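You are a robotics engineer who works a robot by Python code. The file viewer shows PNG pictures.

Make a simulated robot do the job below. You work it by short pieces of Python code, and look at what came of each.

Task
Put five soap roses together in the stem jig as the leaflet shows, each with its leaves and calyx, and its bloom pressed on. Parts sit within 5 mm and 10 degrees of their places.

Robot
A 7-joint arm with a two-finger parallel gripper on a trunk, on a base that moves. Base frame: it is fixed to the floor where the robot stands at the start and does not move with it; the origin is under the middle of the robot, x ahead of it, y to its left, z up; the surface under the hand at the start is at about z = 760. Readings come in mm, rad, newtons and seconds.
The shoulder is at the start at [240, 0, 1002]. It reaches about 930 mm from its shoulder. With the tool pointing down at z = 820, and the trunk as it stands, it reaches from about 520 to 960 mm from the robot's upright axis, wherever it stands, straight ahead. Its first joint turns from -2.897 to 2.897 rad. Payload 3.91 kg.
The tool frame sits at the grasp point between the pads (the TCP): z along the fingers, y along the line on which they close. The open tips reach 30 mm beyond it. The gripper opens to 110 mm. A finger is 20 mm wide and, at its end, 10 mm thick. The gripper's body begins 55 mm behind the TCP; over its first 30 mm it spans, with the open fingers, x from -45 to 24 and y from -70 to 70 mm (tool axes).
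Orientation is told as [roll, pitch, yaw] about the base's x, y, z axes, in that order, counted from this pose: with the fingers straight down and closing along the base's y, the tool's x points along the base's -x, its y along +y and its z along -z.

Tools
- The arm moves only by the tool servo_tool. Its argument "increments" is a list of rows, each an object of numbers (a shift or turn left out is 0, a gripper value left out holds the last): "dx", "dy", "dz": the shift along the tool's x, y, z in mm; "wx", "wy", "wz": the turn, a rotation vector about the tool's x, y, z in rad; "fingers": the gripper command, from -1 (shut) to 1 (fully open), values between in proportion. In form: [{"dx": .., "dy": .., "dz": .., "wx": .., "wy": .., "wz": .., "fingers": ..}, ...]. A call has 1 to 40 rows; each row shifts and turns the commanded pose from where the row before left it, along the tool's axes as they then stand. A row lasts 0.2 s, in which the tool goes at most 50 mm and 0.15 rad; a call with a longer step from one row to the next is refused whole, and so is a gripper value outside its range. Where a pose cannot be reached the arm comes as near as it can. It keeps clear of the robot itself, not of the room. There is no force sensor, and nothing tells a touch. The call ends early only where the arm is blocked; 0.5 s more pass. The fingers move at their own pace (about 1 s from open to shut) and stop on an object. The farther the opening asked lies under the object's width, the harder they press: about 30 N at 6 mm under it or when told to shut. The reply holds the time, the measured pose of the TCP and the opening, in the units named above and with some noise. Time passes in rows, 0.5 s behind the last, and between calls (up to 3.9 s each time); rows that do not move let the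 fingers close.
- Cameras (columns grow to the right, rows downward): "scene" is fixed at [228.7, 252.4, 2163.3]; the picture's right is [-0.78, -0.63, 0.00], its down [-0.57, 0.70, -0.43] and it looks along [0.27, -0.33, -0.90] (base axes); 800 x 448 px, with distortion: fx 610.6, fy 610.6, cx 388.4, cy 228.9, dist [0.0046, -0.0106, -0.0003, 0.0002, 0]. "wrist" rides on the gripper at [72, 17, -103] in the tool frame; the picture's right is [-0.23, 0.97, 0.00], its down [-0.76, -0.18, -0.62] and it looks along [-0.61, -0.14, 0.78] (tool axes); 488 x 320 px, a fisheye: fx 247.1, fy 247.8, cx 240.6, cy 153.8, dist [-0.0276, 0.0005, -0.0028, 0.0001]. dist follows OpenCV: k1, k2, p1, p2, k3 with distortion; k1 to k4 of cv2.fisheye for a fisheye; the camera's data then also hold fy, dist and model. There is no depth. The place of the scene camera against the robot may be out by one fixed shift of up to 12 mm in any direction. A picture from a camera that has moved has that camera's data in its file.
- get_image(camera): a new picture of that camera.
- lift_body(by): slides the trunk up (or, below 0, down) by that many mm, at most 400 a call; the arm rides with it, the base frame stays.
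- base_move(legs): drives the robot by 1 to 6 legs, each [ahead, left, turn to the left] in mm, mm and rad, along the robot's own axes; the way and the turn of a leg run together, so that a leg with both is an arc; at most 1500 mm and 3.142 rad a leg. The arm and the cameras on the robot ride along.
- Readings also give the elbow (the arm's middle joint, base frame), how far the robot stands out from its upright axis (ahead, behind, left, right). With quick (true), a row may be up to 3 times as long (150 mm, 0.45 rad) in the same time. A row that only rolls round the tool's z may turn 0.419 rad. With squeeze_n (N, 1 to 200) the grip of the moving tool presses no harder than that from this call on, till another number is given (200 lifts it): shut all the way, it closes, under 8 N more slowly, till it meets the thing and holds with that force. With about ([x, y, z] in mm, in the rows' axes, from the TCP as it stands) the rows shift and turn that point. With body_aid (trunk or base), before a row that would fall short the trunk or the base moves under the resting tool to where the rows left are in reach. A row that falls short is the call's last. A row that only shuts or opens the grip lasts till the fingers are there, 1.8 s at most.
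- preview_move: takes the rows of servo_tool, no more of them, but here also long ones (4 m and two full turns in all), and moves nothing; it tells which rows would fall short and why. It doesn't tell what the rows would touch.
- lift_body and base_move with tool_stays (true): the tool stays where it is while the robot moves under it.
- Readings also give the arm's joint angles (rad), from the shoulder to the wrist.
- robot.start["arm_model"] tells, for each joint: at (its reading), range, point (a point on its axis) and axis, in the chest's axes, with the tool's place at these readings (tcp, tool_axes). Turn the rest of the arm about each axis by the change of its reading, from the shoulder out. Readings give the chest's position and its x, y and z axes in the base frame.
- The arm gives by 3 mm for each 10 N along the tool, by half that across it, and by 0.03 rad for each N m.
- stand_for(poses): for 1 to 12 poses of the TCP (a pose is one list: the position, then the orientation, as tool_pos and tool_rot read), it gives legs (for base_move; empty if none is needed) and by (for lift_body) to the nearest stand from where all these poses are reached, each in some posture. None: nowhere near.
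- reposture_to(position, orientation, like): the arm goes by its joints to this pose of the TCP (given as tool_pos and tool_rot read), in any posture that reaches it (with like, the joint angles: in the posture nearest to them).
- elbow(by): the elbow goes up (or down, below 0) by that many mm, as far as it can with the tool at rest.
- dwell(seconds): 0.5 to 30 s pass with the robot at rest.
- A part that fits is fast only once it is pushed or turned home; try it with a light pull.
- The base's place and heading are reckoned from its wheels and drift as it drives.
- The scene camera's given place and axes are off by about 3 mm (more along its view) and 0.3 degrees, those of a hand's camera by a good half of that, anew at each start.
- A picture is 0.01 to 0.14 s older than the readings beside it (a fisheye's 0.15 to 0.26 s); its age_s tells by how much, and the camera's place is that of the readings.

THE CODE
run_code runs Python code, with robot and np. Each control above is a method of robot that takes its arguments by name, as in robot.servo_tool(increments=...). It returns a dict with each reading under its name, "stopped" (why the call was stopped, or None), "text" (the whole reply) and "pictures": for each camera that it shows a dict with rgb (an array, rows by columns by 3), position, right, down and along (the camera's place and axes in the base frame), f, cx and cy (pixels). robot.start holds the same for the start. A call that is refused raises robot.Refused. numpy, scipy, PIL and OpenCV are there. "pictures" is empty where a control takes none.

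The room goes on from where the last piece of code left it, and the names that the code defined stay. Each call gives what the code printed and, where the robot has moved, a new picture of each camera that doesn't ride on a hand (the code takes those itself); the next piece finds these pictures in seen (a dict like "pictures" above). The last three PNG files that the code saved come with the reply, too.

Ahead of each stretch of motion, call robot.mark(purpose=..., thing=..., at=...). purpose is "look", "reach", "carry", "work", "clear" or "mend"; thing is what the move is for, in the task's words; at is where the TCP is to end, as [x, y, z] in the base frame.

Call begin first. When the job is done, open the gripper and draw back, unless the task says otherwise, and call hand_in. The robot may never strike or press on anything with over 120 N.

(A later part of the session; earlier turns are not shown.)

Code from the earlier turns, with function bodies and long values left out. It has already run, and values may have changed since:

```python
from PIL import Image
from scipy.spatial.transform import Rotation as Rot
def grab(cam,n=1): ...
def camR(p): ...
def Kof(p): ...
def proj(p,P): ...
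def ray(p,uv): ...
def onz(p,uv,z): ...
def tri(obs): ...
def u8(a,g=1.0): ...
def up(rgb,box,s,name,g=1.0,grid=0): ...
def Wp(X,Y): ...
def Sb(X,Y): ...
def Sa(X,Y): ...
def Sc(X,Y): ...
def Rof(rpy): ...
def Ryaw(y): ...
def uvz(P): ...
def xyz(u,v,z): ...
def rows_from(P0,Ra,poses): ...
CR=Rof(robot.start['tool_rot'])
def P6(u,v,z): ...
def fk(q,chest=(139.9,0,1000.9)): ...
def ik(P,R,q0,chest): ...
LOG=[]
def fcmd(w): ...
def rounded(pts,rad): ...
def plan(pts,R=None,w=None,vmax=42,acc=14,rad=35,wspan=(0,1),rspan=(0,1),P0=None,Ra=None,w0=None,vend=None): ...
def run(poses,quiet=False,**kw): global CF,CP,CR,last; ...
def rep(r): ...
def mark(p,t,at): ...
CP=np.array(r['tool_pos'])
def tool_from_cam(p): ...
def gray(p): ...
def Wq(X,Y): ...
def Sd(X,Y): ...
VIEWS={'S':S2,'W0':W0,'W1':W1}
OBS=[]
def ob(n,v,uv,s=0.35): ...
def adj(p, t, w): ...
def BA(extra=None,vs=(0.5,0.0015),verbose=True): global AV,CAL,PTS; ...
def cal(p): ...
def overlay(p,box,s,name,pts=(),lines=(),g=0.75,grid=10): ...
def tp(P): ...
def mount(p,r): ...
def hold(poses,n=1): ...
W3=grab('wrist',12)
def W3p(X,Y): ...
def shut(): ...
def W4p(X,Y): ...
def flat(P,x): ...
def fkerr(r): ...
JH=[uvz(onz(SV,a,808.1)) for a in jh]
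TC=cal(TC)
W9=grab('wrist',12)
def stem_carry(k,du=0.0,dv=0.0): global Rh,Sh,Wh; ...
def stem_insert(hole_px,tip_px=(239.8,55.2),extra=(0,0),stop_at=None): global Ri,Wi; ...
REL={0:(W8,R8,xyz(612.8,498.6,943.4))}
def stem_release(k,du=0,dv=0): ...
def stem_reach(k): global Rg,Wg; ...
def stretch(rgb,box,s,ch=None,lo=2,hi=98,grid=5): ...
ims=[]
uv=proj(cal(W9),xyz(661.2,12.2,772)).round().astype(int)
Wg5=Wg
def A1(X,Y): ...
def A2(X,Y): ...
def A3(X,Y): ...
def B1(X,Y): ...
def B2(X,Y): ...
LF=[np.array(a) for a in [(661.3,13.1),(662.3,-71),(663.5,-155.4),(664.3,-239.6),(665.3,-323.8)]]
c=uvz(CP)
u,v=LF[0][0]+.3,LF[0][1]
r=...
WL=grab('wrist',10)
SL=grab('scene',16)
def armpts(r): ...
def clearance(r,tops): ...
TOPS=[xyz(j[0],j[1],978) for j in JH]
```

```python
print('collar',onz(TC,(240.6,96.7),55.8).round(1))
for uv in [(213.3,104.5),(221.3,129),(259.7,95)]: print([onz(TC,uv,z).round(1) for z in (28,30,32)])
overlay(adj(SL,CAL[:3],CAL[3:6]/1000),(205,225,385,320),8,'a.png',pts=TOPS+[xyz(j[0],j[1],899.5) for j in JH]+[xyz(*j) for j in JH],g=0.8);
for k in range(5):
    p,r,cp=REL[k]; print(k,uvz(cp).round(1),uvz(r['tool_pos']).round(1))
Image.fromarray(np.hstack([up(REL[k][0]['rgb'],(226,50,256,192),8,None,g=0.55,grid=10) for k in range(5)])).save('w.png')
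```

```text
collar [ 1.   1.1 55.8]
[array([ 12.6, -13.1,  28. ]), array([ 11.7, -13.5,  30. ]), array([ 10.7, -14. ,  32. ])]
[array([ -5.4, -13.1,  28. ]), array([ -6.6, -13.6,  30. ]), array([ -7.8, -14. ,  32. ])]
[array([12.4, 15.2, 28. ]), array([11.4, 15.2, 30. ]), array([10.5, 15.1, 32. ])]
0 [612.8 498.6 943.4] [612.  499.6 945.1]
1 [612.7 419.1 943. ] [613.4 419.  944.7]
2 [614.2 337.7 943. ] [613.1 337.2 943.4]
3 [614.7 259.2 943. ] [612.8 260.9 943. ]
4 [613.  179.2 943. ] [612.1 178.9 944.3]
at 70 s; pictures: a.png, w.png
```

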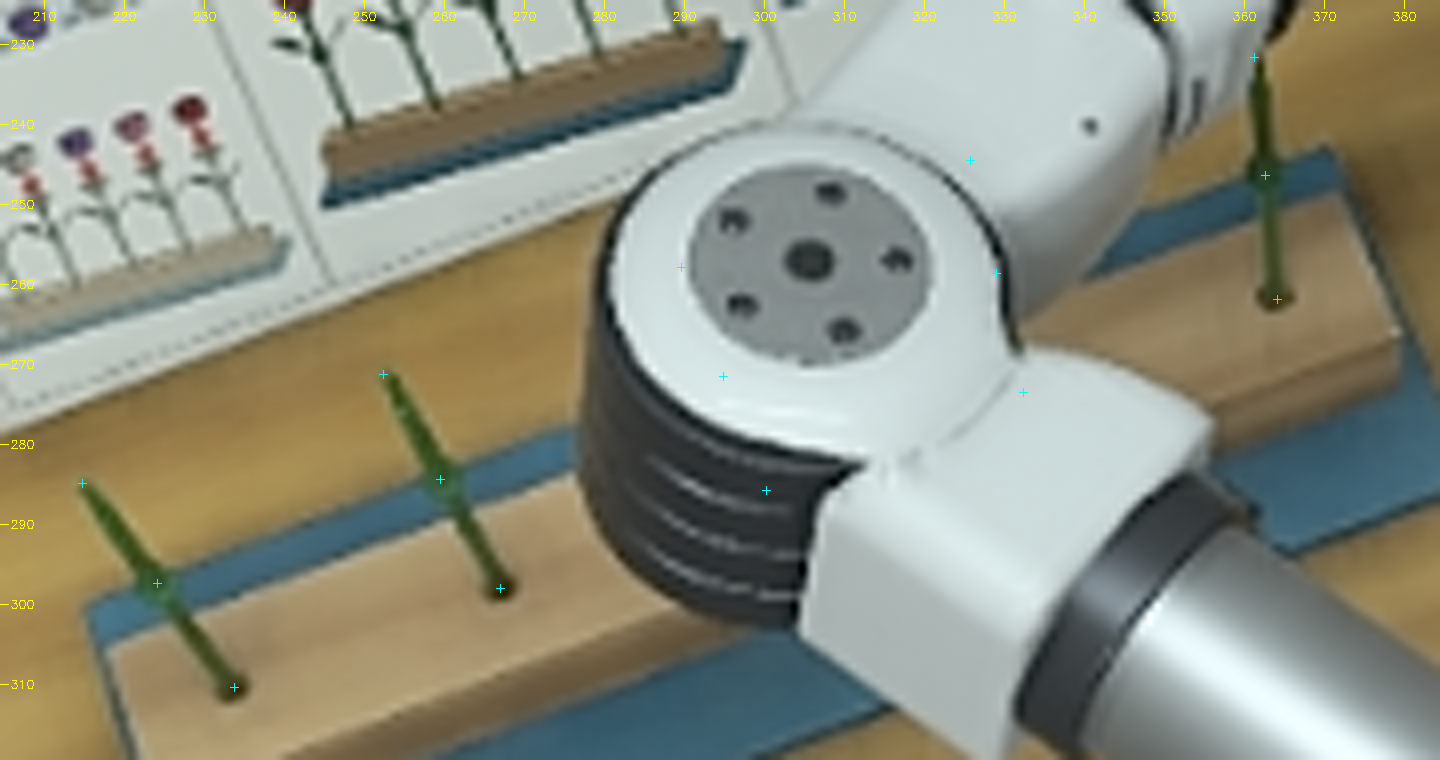

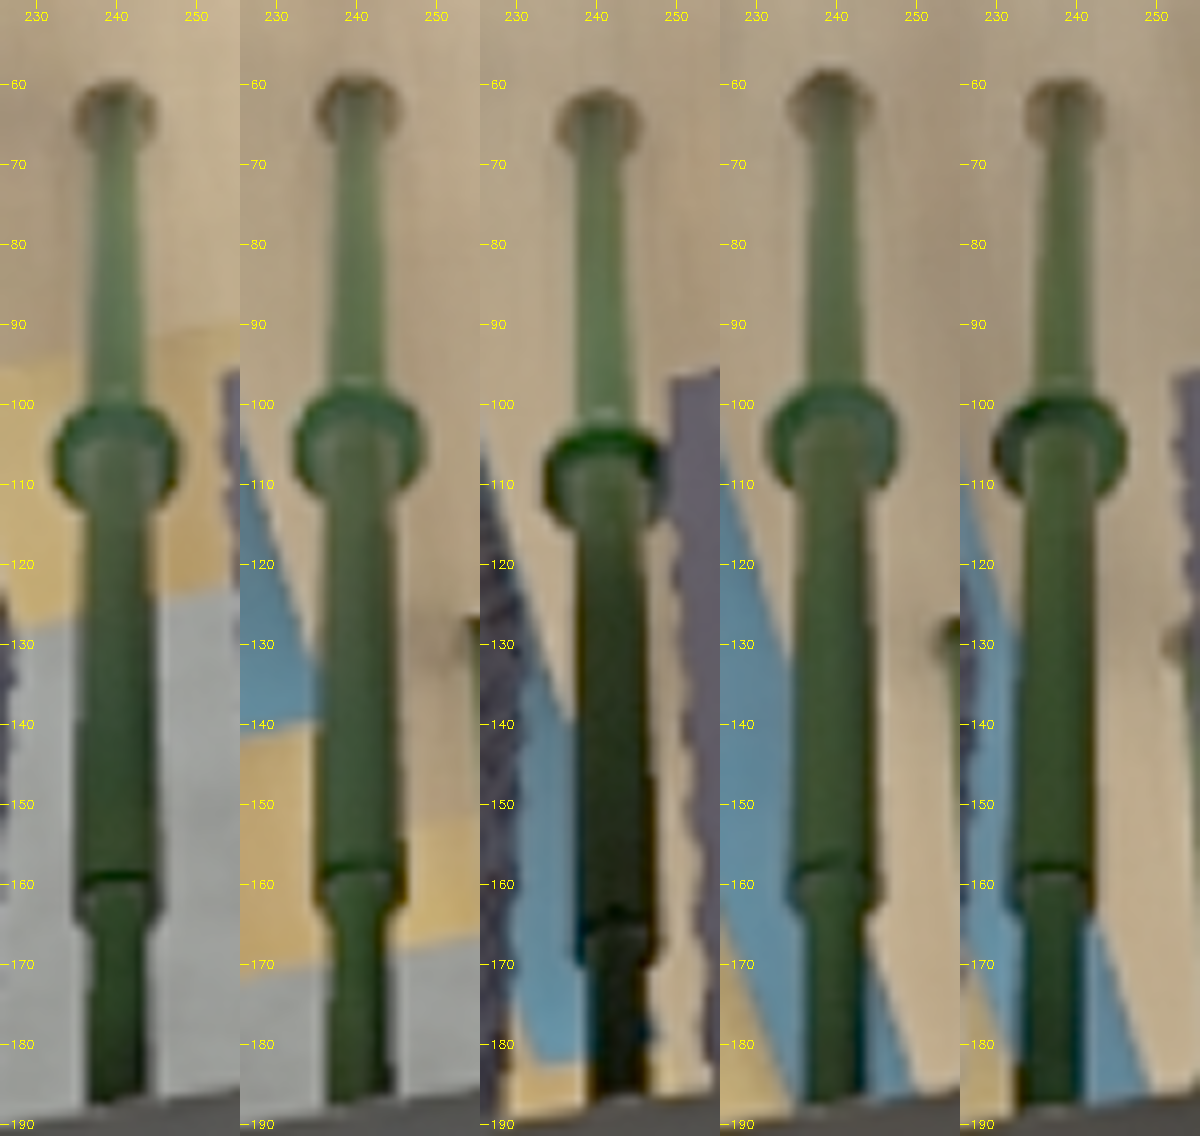

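```python
c=uvz(CP); u,v=c[0]-.7,c[1]+1.0
mark('reach','leaves',xyz(u,v,795))
poses=plan([xyz(u,v,815),xyz(u,v,793.5)],vmax=14,acc=7,vend=5,rad=5)
r=run(poses+[(poses[-1][0],CR,-1.0)])
WL2=grab('wrist',10); RL2=r; print(fkerr(r),clearance(r,TOPS))
up(WL2['rgb'],(190,50,310,190),7,'w.png',g=0.55,grid=10);
```

```text
t 71.5 cmd [660.9  14.1 793.5] err [-0.7 -0.6  5.8] rerr [ 0.002 -0.002 -0.001] w 13.0 elbow [ 508.  317. 1121.] chest z 1127.9 q [-0.18  1.6   1.91  1.89  1.66  1.24  0.36] 
[-1.4 -0.4  6. ] [257. 208. 166. 126.  88.]
at 72 s; pictures: scene, w.png
```

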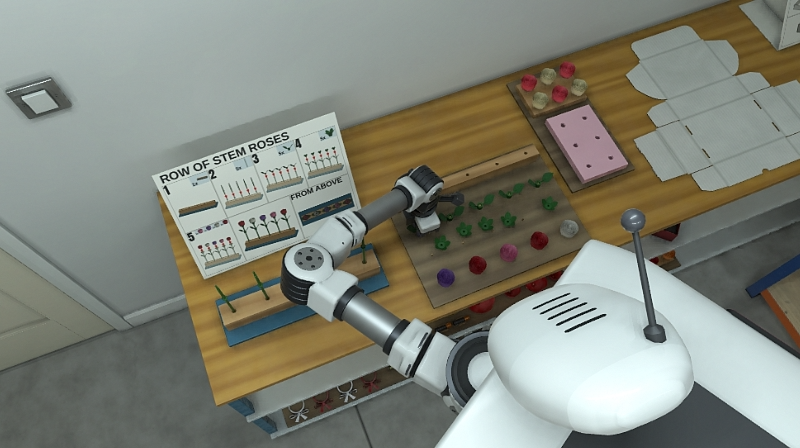

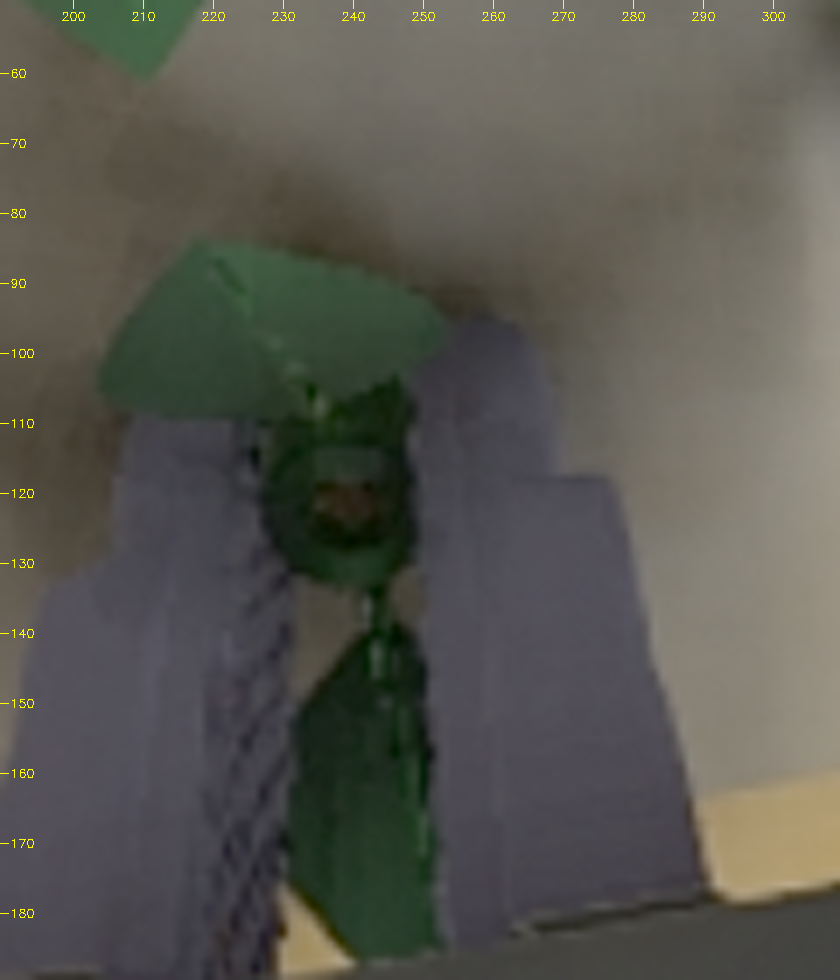

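```python
SL2=grab('scene',12)
for z in (17,20,23,26): print(z,onz(TC,(238.5,122.3),z).round(1),onz(TC,(218.5,83.7),z-26).round(1))
print('before',onz(TC,(225,59.5),55.8-26).round(1))
print(uvz(WL['position']).round(1),uvz(WL2['position']).round(1))
Image.fromarray(np.hstack([up(p['rgb'],(335,205,405,280),9,None,g=.8) for p in (SL,SL2)])).save('a.png')
Image.fromarray(np.hstack([up(p['rgb'],(130,0,420,200),2.5,None,g=.6,grid=20) for p in (WL,WL2)])).save('w.png')
for c,R,r in LOG:
    P,Rr,_=fk(np.array(r['joint angles']),np.array(r['chest position']))
    print(uvz(c).round(0),uvz(np.array(r['tool_pos'])-c).round(1),uvz(P-c).round(1),np.round(uvz(Rot.from_matrix(Rr@R.T).as_rotvec())*1000),r['chest position'][2],r['trunk travel left (down, up)'])
```

```text
17 [ 3.3  0.4 17. ] [38.7  0.5 -9. ]
20 [ 1.5 -0.1 20. ] [37.6 -0.  -6. ]
23 [-0.2 -0.5 23. ] [36.5 -0.6 -3. ]
26 [-2. -1. 26.] [35.4 -1.2  0. ]
before [37.7  0.8 29.8]
[645.3 -58.9 936.8] [644.2 -58.1 903.1]
[ 745.   14. 1040.] [-0.5  1.7  0.5] [-0.4  2.9  0.5] [-0.  3.  5.] 1131.3 [-647.0, 36.0]
[741.  13. 940.] [-0.1  1.7  0.2] [-0.   0.6 -0.5] [-1.  4. -1.] 1131.3 [-647.0, 36.0]
[ 612.  499. 1007.] [-0.8  0.4  0.2] [ 0.5  0.9 -0.1] [-1.  5.  1.] 1128.6 [-647.0, 36.0]
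[612. 499. 979.] [-1.1  0.   0.4] [-0.1 -0.3  0.2] [-5. -1. -1.] 1128.6 [-647.0, 36.0]
[613. 499. 944.] [-0.   0.3 -0.2] [0.9 0.1 0.2] [-5.  1. -0.] 1128.6 [-647.0, 36.0]
[613. 499. 936.] [0.3 0.9 7.2] [-0.3 -0.5  7.7] [-4.  3. -2.] 1129.7 [-647.0, 36.0]
[613. 499. 943.] [-0.7  1.   1.7] [-1.1  0.5  1.8] [-3.  1. -1.] 1128.0 [-647.0, 36.0]
[742. -71. 940.] [-0.5 -0.2  0.6] [-1.5  0.1 -0.5] [1. 2. 0.] 1129.5 [-647.0, 36.0]
[ 613.  419. 1000.] [-0.4  1.8  3.3] [-0.9  1.3  1.1] [1. 2. 0.] 1133.7 [-647.0, 36.0]
[612. 419. 939.] [-1.3  0.1  5.3] [ 0.6 -1.   4.2] [ 2. -1. -0.] 1134.2 [-647.0, 36.0]
[613. 419. 943.] [ 0.8 -0.1  1.7] [0.6 1.5 3. ] [0. 0. 2.] 1135.5 [-647.0, 36.0]
[ 741. -154.  940.] [-0.2 -0.4  2. ] [0.1 0.2 2. ] [-0. -1. -1.] 1132.6 [-647.0, 36.0]
[ 612.  337. 1000.] [-2.2  0.4  0.7] [-1.2  0.1  0.9] [ 1. -1. -1.] 1131.1 [-647.0, 36.0]
[614. 338. 941.] [-0.8 -1.3  3.3] [-3.  -1.3  3.9] [2. 3. 2.] 1128.1 [-647.0, 36.0]
[614. 338. 943.] [-1.1 -0.6  0.4] [-2.5 -1.   0.9] [3. 2. 0.] 1127.9 [-642.0, 40.0]
[ 745. -240.  940.] [-1.3  0.4  3.1] [-1.9 -1.3  3.2] [1. 0. 1.] 1128.0 [-642.0, 40.0]
[ 613.  257. 1000.] [-1.2  0.2  1.2] [-2.7 -0.9  1.7] [3. 1. 1.] 1127.7 [-642.0, 40.0]
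[614. 261. 942.] [-0.8  0.2  3.6] [-2.5 -0.9  4.2] [-1. -3.  0.] 1127.9 [-642.0, 40.0]
[615. 259. 943.] [-1.9  1.6  0. ] [-2.2 -0.2  1.6] [-2. -1. -1.] 1127.6 [-642.0, 40.0]
[ 746. -323.  940.] [0.1 2.4 1.3] [-2.4  1.1  2.3] [ 1. -1. -2.] 1127.7 [-642.0, 40.0]
[ 613.  176. 1000.] [-0.6  0.   2.7] [-2.4 -1.5  2.7] [-2. -1. -1.] 1127.7 [-642.0, 40.0]
[612. 180. 940.] [-0.4 -0.8  4. ] [-1.7 -1.5  4.4] [-3. -3. -2.] 1128.0 [-642.0, 40.0]
[613. 179. 943.] [-0.9 -0.4  1.3] [-2.5 -0.6  1.8] [ 1. -2. -2.] 1127.6 [-642.0, 40.0]
[662.  13. 830.] [-0.3  2.3  1.7] [-1.3  0.3  3. ] [ 1.  2. -0.] 1127.7 [-642.0, 40.0]
[661.  14. 794.] [-0.7 -0.6  5.8] [-1.4 -0.4  6. ] [ 3. -1. -2.] 1127.9 [-642.0, 40.0]
at 72 s; pictures: a.png, w.png
```

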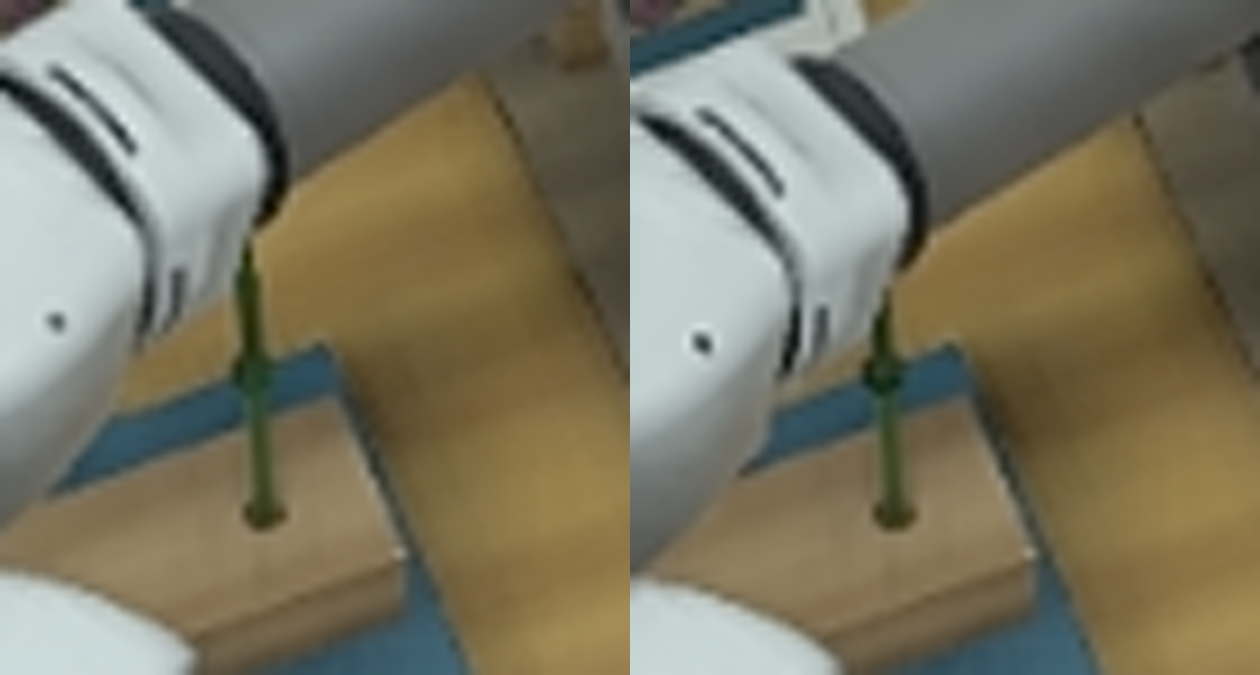

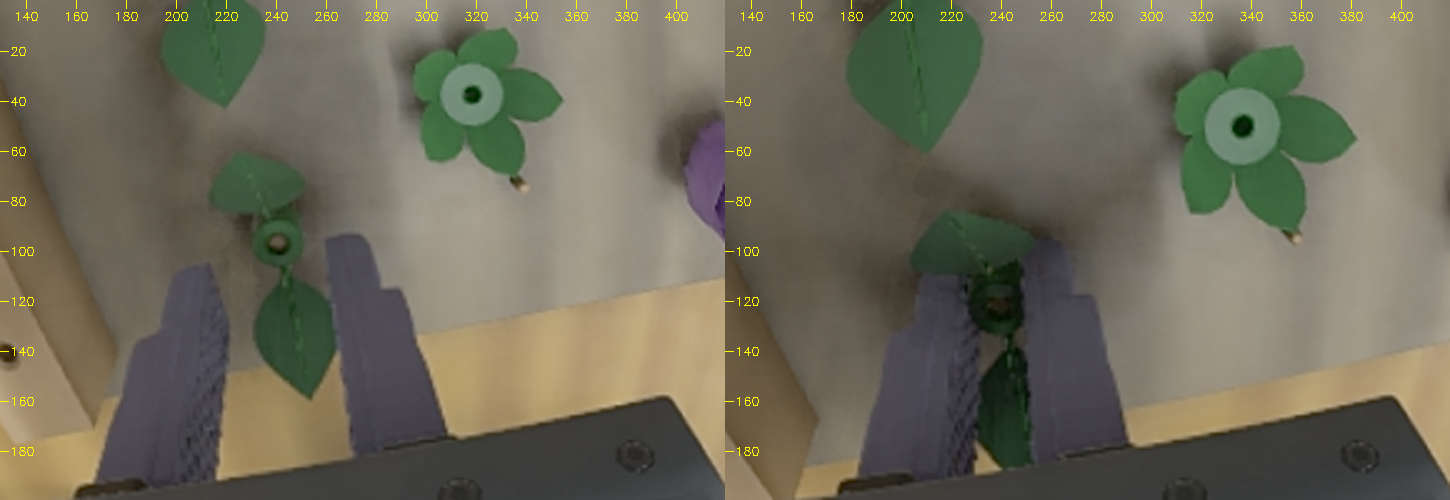

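```python
# finger corner depth from its known travel
for z in (26,28,30,32,34,36):
    Lf=[onz(TC,uv,z) for uv in [(153.9,120.1),(203.5,107.5),(213.3,104.5)]]; Rf=[onz(TC,uv,z) for uv in [(325.7,83.5),(270,93.5),(259.7,95)]]
    print(z,[round(b[1]-a[1]-w,1) for a,b,w in zip(Lf,Rf,(110,40.2,27.1))],[round((b[1]+a[1])/2,1) for a,b in zip(Lf,Rf)],np.round([a[0] for a in Lf+Rf],1))
Image.fromarray(np.vstack([np.hstack([up(WL['rgb'],b,12,None,g=.6,grid=5) for b in ((303,22,333,52),(322,58,352,88),(204,25,234,55),(225,82,255,112))]),np.hstack([up(WL2['rgb'],b,12,None,g=.6,grid=5) for b in ((322,35,352,65),(342,78,372,108),(196,45,226,75),(224,105,254,135))])])).save('w.png')
```

```text
26 [np.float64(-2.1), np.float64(-0.0), np.float64(0.7)] [np.float64(1.1), np.float64(1.2), np.float64(1.3)] [13.  13.1 13.5 13.3 13.  13.3]
28 [np.float64(-0.4), np.float64(0.6), np.float64(1.2)] [np.float64(0.8), np.float64(0.9), np.float64(1.1)] [12.1 12.1 12.6 12.3 12.  12.4]
30 [np.float64(1.2), np.float64(1.2), np.float64(1.6)] [np.float64(0.5), np.float64(0.7), np.float64(0.8)] [11.1 11.2 11.7 11.4 11.1 11.4]
32 [np.float64(2.9), np.float64(1.8), np.float64(2.0)] [np.float64(0.3), np.float64(0.4), np.float64(0.6)] [10.2 10.2 10.7 10.5 10.2 10.5]
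34 [np.float64(4.5), np.float64(2.4), np.float64(2.5)] [np.float64(0.0), np.float64(0.2), np.float64(0.3)] [9.2 9.3 9.8 9.5 9.2 9.5]
36 [np.float64(6.2), np.float64(3.0), np.float64(2.9)] [np.float64(-0.3), np.float64(-0.1), np.float64(0.0)] [8.3 8.4 8.9 8.6 8.3 8.6]
at 72 s; pictures: w.png
```

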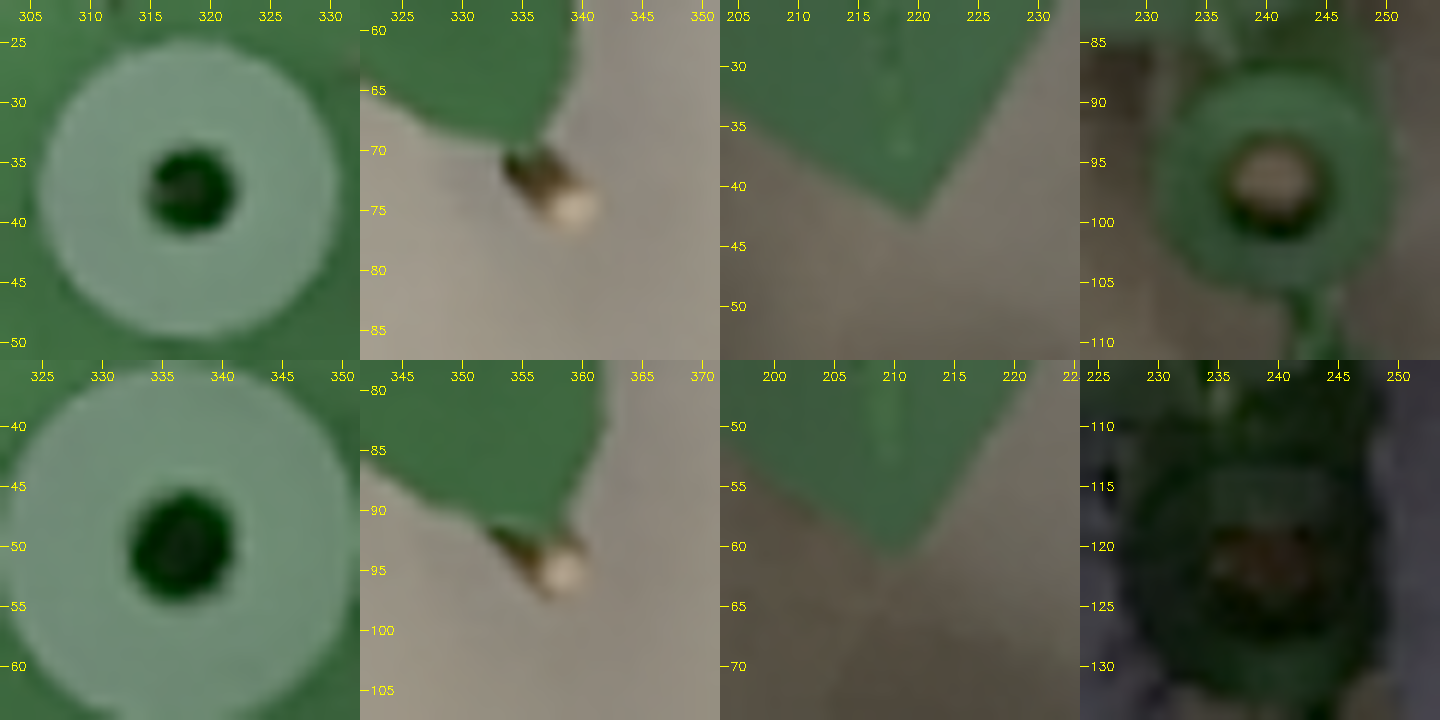

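```python
VIEWS['WL']=WL; VIEWS['WL2']=WL2
ob('cal1','WL',(318.4,37.3),.25); ob('cal1','WL2',(336.8,50.0),.25)
ob('peg1','WL',(339.2,74.7),.3); ob('peg1','WL2',(358.3,95.2),.3); ob('peg1','W9',B1(468,582),.5); ob('peg1','W1',Wq(1124,168),.5)
ob('l2L','WL',(219.7,43.2),.3); ob('l2L','WL2',(210.2,61.5),.3); ob('l2L','W9',A2(862,820),.5); ob('l2L','W3',A1(238,42),.5); ob('l2L','W0',Wp(895,668),.5)
ob('l1top','WL',(240.7,96.8),.25); ob('lf1','WL',(240.5,96.0),.3); ob('l1L','WL',(253.5,160),.4); ob('l1R','WL',(225,59.5),.5)
ob('rh1','WL',(133.3,141),.6)
BA(extra=flat,vs=(0.8,0.002),verbose=False)
for k in ['jh1','jh5','rh1','top1','node1','lf1','l1top','l1L','l1R','l2L','cal1','peg1','matNL','jmatNR']: print(k,uvz(PTS[k]).round(1),{o[1]:tuple((proj(AV[o[1]],PTS[k])-o[2]).round(1).tolist()) for o in OBS if o[0]==k})
print(CAL.round(2))
for v in ('W3','W4','W9','WL','WL2'): print(v,uvz(AV[v]['position']).round(1),uvz(VIEWS[v]['position']).round(1))
print('peg foot',[ (z,proj(AV['WL'],np.r_[PTS['peg1'][:2],z]).round(1)) for z in (760,763,766,769)])
def intool(p,P): # a world point in the tool frame, through the fitted camera
    return TC['position']+camR(TC)@camR(p).T@(P-p['position'])
print(intool(AV['WL2'],PTS['l1top']).round(1),intool(AV['WL2'],PTS['l1R']).round(1),intool(AV['WL2'],np.r_[PTS['l1top'][:2],PTS['matNL'][2]]).round(1))
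```

```text
jh1 [612.9 501.2 811.1] {'S': (-0.2, -0.1), 'W4': (0.1, -0.1)}
jh5 [612.9 179.6 811.2] {'S': (0.0, 0.0), 'W1': (-0.0, 0.0), 'W2': (-0.1, 0.0)}
rh1 [741.3  14.9 802.6] {'W0': (-0.1, -0.6), 'S': (-0.0, 0.5), 'W1': (0.3, 0.0), 'W3': (-0.2, 0.1), 'W2': (0.2, 0.0), 'W9': (0.1, 0.1), 'WL': (-0.7, -0.1)}
top1 [740.4  15.1 975.8] {'W1': (-0.1, 0.0), 'S': (0.0, 0.0), 'W2': (0.1, -0.0)}
node1 [740.6  14.9 898.5] {'W1': (0.1, -0.1), 'S': (0.2, 0.2), 'W3': (-0.2, 0.1), 'W2': (0.0, 0.0)}
lf1 [661.1  13.6 775.8] {'W0': (0.3, 0.5), 'S': (0.1, -0.3), 'W1': (-0.2, -0.0), 'W3': (0.2, 0.2), 'W2': (-0.5, 0.1), 'W9': (-0.2, -0.1), 'WL': (0.2, -0.2)}
l1top [661.1  13.6 777.4] {'W3': (0.1, -0.1), 'W9': (0.1, -0.3), 'W1': (-0.1, 0.1), 'WL': (-0.0, 0.1)}
l1L [660.7  50.2 804.5] {'W3': (0.4, 0.4), 'W9': (0.3, -0.0), 'W1': (-0.3, 0.1), 'W0': (-0.1, 0.3), 'WL': (-0.1, -0.2)}
l1R [661.5 -23.5 804.1] {'W3': (0.2, -0.3), 'W1': (-0.2, 0.2), 'S': (0.1, 0.1), 'W9': (-0.4, -0.1), 'WL': (0.0, 0.2)}
l2L [662.  -33.5 804. ] {'WL': (-0.2, 0.0), 'WL2': (0.1, -0.1), 'W9': (-0.1, 0.4), 'W3': (-0.0, -0.2), 'W0': (0.3, 0.2)}
cal1 [599.6 -19.  774.4] {'W0': (-0.7, -0.0), 'S': (0.2, 0.2), 'W1': (-0.1, -0.1), 'W9': (0.1, 0.1), 'WL': (0.1, -0.0), 'WL2': (-0.1, 0.1)}
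peg1 [585.5  12.6 771.3] {'WL': (-0.0, 0.1), 'WL2': (-0.1, -0.1), 'W9': (0.5, -0.0), 'W1': (0.1, -0.1)}
matNL [459.5  60.8 764.1] {'W0': (-0.3, -0.2), 'W1': (0.2, 0.3), 'S': (-0.2, -0.2)}
jmatNR [554.9 140.  764.1] {'W1': (0.4, 0.1), 'S': (-0.3, -0.4), 'W2': (0.1, -0.1)}
[-0.07  1.43  2.57 -0.34 -1.69 -1.68  0.44 -0.78 -0.82 -1.49  1.6   1.59]
W3 [ 723.2  -58.9 1045.9] [ 723.8  -59.1 1044. ]
W4 [ 595.2  426.  1111.2] [ 596.   427.4 1111.3]
W9 [ 723.8 -144.7 1044.2] [ 724.8 -143.9 1043.8]
WL [644.6 -60.6 937.6] [645.3 -58.9 936.8]
WL2 [643.4 -59.8 900.6] [644.2 -58.1 903.1]
peg foot [(760, array([334.2,  69.7])), (763, array([335.5,  71. ])), (766, array([336.8,  72.3])), (769, array([338.1,  73.7]))]
[ 1.6  0.5 19.2] [38.6  0.2 -7.7] [ 1.7  0.5 32.5]
at 72 s; pictures: none, as the robot has not moved
```

```python
SV=AV['S']
def carry_to(u,v,zh,thing,zend,ztrav=1042,rad=100,R=None,nh=2):
    global Wh,Sh,Rh
    c=uvz(CP); mark('carry',thing,xyz(u,v,zend))
    poses=plan([xyz(c[0],c[1],ztrav),xyz(u,v,ztrav+3),xyz(u,v,zh)],rad=[rad,30],vmax=46,acc=9,vend=5,R=R,rspan=(0.25,0.8))
    Rh=run(hold(poses,nh)); print(fkerr(Rh))
    Wh=grab('wrist',12); Sh=grab('scene',12)
carry_to(613.2,503,1021,'leaves',935)
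uv=proj(SV,xyz(613,501,900)).round().astype(int)
Image.fromarray(np.hstack([up(Wh['rgb'],(200,30,280,150),8,None,g=0.6,grid=5),up(Sh['rgb'],(uv[0]-25,uv[1]-35,uv[0]+15,uv[1]+25),16,None,g=.8,grid=5)])).save('w.png')
```

```text
t 76.6 cmd [ 613.2  503.  1021. ] err [-0.9 -0.4  0.5] rerr [ 0.002 -0.    -0.001] w 12.9 elbow [ 254.  470. 1187.] chest z 1124.8 q [-1.04  1.74  1.48  1.54  1.41  1.67  1.57] 
[-2.  -0.2  0.7]
at 77 s; pictures: scene, w.png
```

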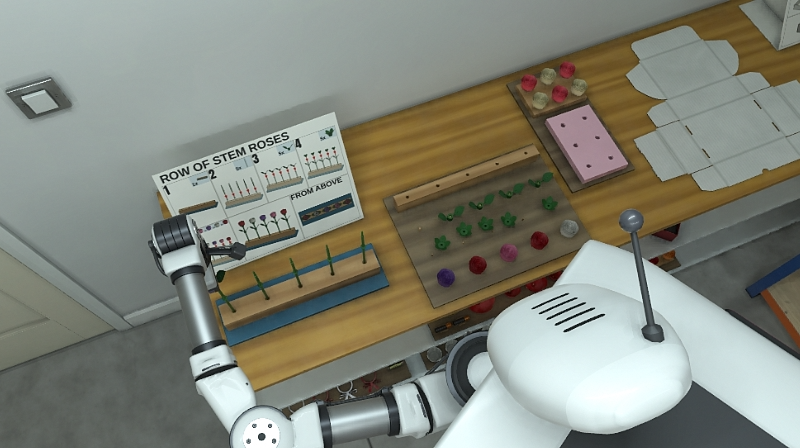

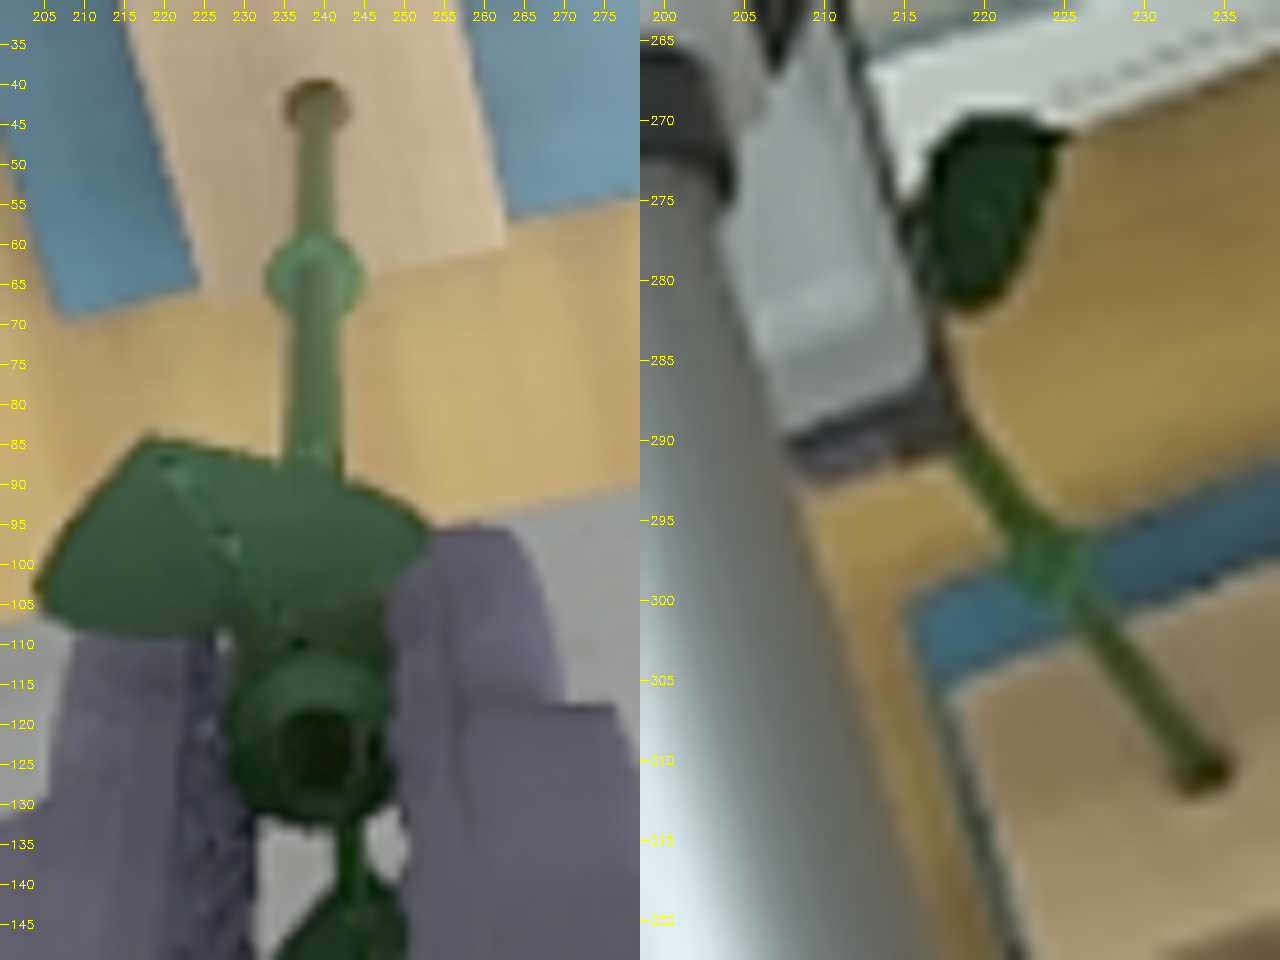

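```python
TC['position']=np.array(TC['position']); 
ZJ,ZN,ZS,ZT=810.0,901.0,959.5,978.5
def stem_in_tool(hole_px,node_px,zt):
    h=onz(TC,hole_px,zt-ZJ); nn=onz(TC,node_px,zt-ZN); return h,nn,nn+(nn-h)*(ZT-ZN)/(ZN-ZJ)
print(np.round(stem_in_tool((239,42.8),(238.7,64.3),1021.5),1), onz(TC,(239,122.5),19.5).round(1))
relpx=[((240,64.3),(240,106.7),(240.3,163.3)),((240.3,63.6),(240.3,105.2),(240.5,161.8)),((240.4,65.3),(241.3,109.4),(242.6,168.3)),((239.3,63),(239.6,104.5),(239.8,161.4)),((238.5,63.8),(238,105.7),(237.2,161.8))]
for k in range(5):
    zt=REL[k][1]['tool_pos'][2]; print(k,zt,[onz(TC,px,zt-z)[:2].round(1) for px,z in zip(relpx[k],(ZJ,ZN,ZS))])
```

```text
[[6.000e+00 2.000e-01 2.115e+02]
 [5.100e+00 2.000e-01 1.205e+02]
 [4.400e+00 2.000e-01 4.300e+01]] [ 1.6  0.2 19.5]
0 945.1 [array([0.3, 0.3]), array([-0.8,  0.2]), array([-0.7,  0.5])]
1 944.7 [array([1.1, 0.8]), array([0.4, 0.7]), array([0.6, 0.9])]
2 943.4 [array([-0.3,  0.6]), array([-2.2,  0.8]), array([-2.6,  1.2])]
3 943.0 [array([2.5, 0.1]), array([1.9, 0.6]), array([2.3, 0.9])]
4 944.3 [array([ 1.4, -1. ]), array([ 0.6, -0.8]), array([ 1.2, -0.6])]
at 77 s; pictures: none, as the robot has not moved
```

```python
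c=uvz(CP); u,v=c[0],c[1]-2.7
mark('carry','leaves',xyz(u,v,936))
r=run(hold(plan([xyz(u,v,1017),xyz(u,v,1002)],vmax=6,acc=4,rad=2),1)); print(fkerr(r))
Wi=grab('wrist',10)
Image.fromarray(np.hstack([up(p['rgb'],(200,30,280,150),8,None,g=0.6,grid=5) for p in (Wh,Wi)])).save('w.png')
```

```text
t 78.0 cmd [ 613.2  500.3 1002. ] err [-3.  1.  2.] rerr [ 0.002 -0.    -0.001] w 12.9 elbow [ 253.  473. 1180.] chest z 1124.8 q [-1.05  1.71  1.5   1.56  1.43  1.64  1.56] 
[-3.1  0.3  2.9]
at 78 s; pictures: scene, w.png
```

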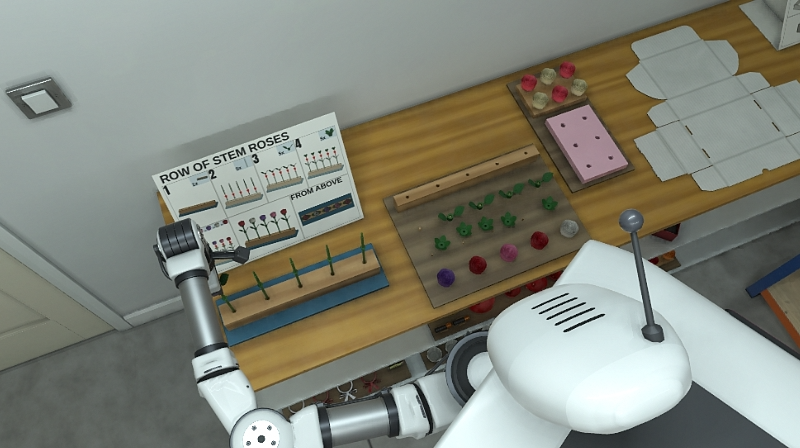

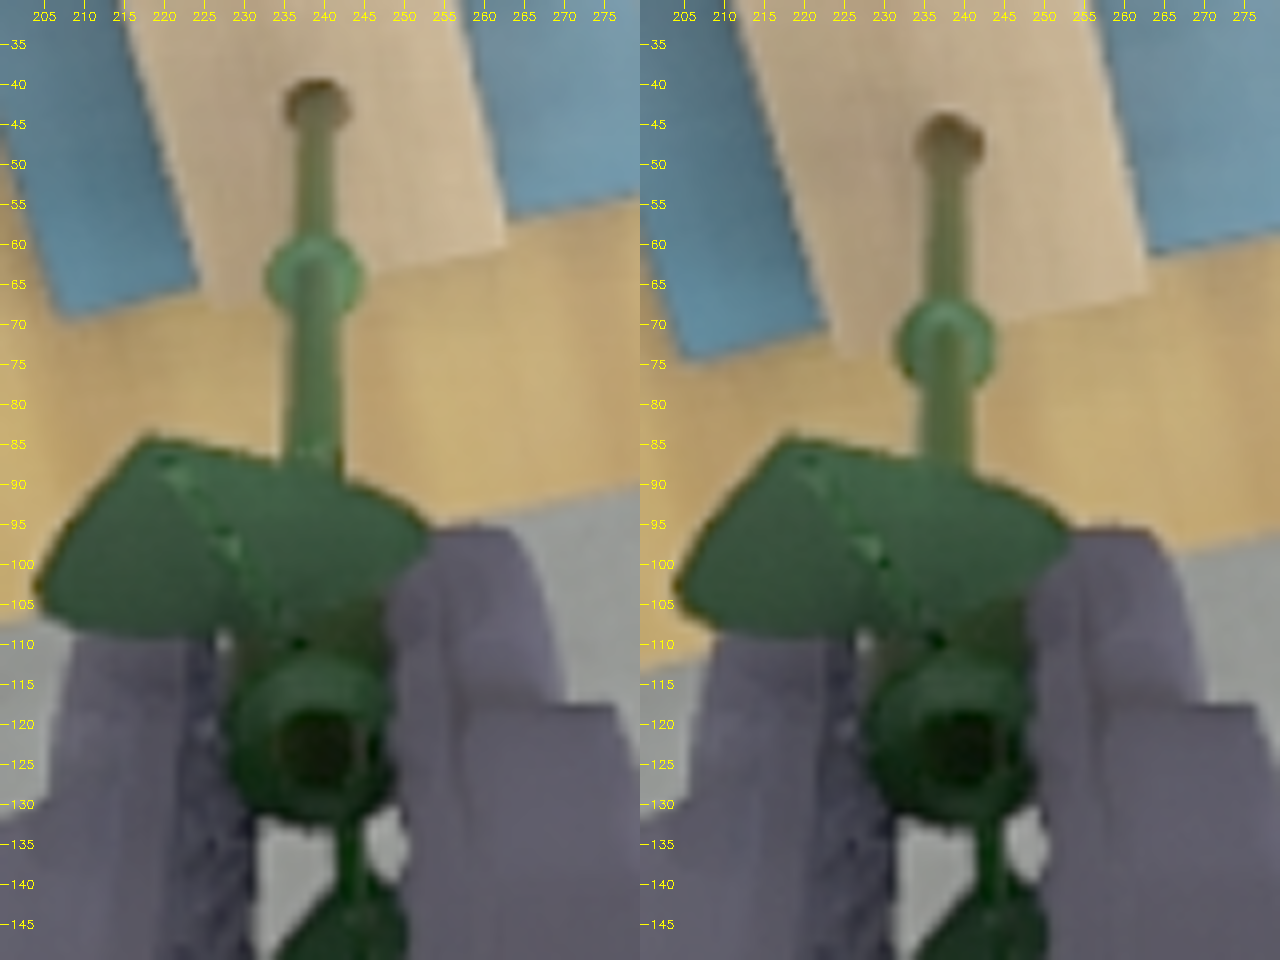

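```python
print(np.round(stem_in_tool((238,47.7),(237.6,72.7),1004.4),1))
c=uvz(CP); u,v=c[0]+1.2,c[1]-.3
r=run(hold(plan([xyz(u,v,999),xyz(u,v,991)],vmax=6,acc=4,rad=2),1)); print(fkerr(r))
Wj=grab('wrist',10)
Image.fromarray(np.hstack([up(p['rgb'],(200,30,280,150),8,None,g=0.5,grid=5) for p in (Wi,Wj)])).save('w.png')
```

```text
[[  3.8  -1.5 194.4]
 [  2.9  -1.2 103.4]
 [  2.1  -0.9  25.9]]
t 79.0 cmd [614.4 500.  991. ] err [-2.8 -0.5  0.7] rerr [ 0.002 -0.    -0.001] w 12.9 elbow [ 253.  472. 1173.] chest z 1124.8 q [-1.04  1.7   1.51  1.56  1.44  1.63  1.55] 
[-2.3 -0.9  2.7]
at 79 s; pictures: scene, w.png
```

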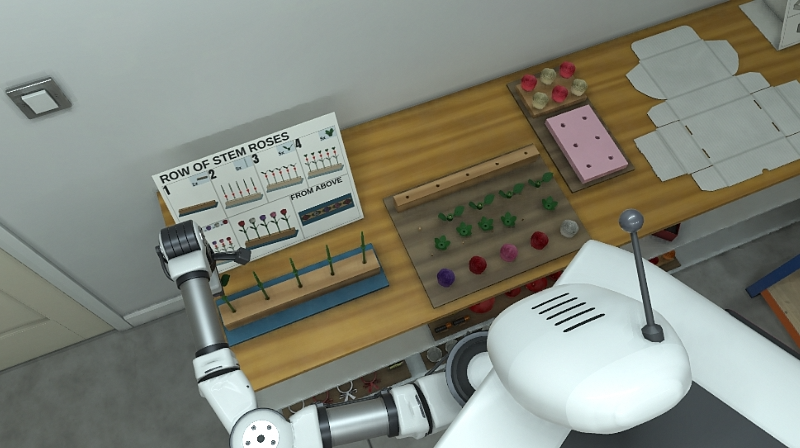

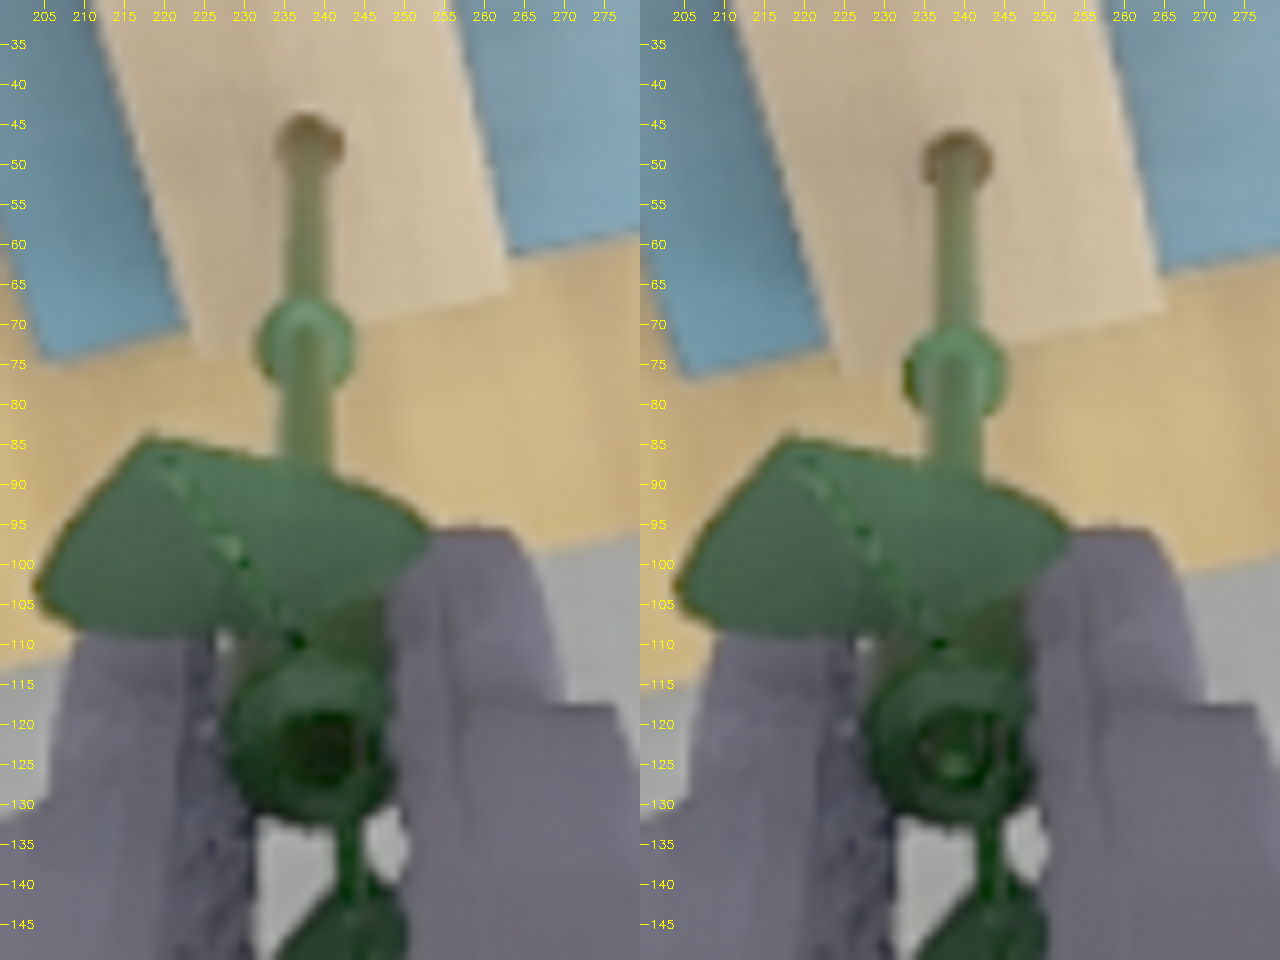

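```python
print(np.round(stem_in_tool((239,49.6),(238.7,76.5),992.7),1))
c=uvz(CP); u,v=c[0],c[1]-.5
r=run(hold(plan([xyz(u,v,985),xyz(u,v,932)],vmax=14,acc=6,vend=4,rad=2),1)); print(fkerr(r))
Wk=grab('wrist',10)
Image.fromarray(np.hstack([up(p['rgb'],(200,40,280,190),7,None,g=0.5,grid=5) for p in (Wj,Wk)])).save('w.png')
```

```text
[[ 4.000e+00 -1.000e-01  1.827e+02]
 [ 3.400e+00  0.000e+00  9.170e+01]
 [ 2.800e+00  1.000e-01  1.420e+01]]
t 80.7 cmd [614.4 499.5 932. ] err [-1.2 -0.1  3.4] rerr [ 0.004 -0.002 -0.001] w 12.9 elbow [ 250.  474. 1144.] chest z 1124.0 q [-1.04  1.63  1.59  1.58  1.52  1.55  1.54] 
[-0.6 -0.1  3.8]
at 81 s; pictures: scene, w.png
```

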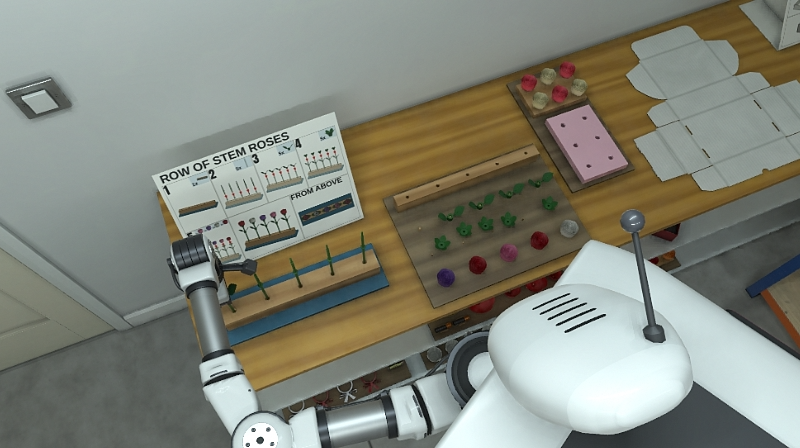

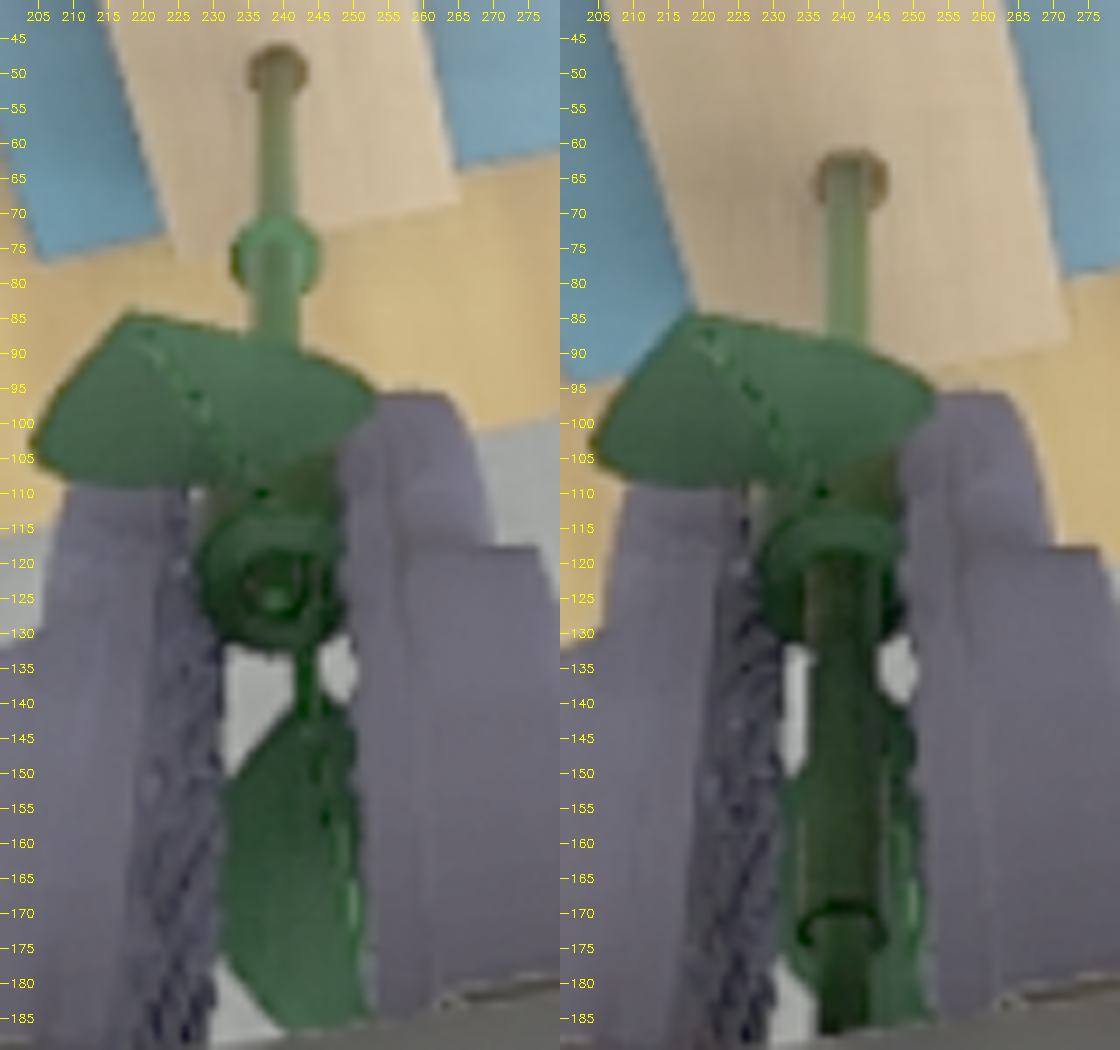

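```python
c=uvz(CP); mark('work','leaves',xyz(c[0],c[1],935))
r=run(hold([(xyz(c[0]-.5,c[1],928),CR,None)],1)); print(fkerr(r))
Wl=grab('wrist',10)
Image.fromarray(np.hstack([up(p['rgb'],(200,40,280,190),7,None,g=0.5,grid=5) for p in (Wk,Wl)])).save('w.png')
```

```text
t 81.2 cmd [613.9 499.5 928. ] err [-0.8 -0.4  7.2] rerr [ 0.004 -0.002 -0.001] w 12.9 elbow [ 250.  474. 1144.] chest z 1125.3 q [-1.04  1.63  1.59  1.58  1.52  1.55  1.54] 
[-0.1 -0.8  7.9]
at 81 s; pictures: scene, w.png
```

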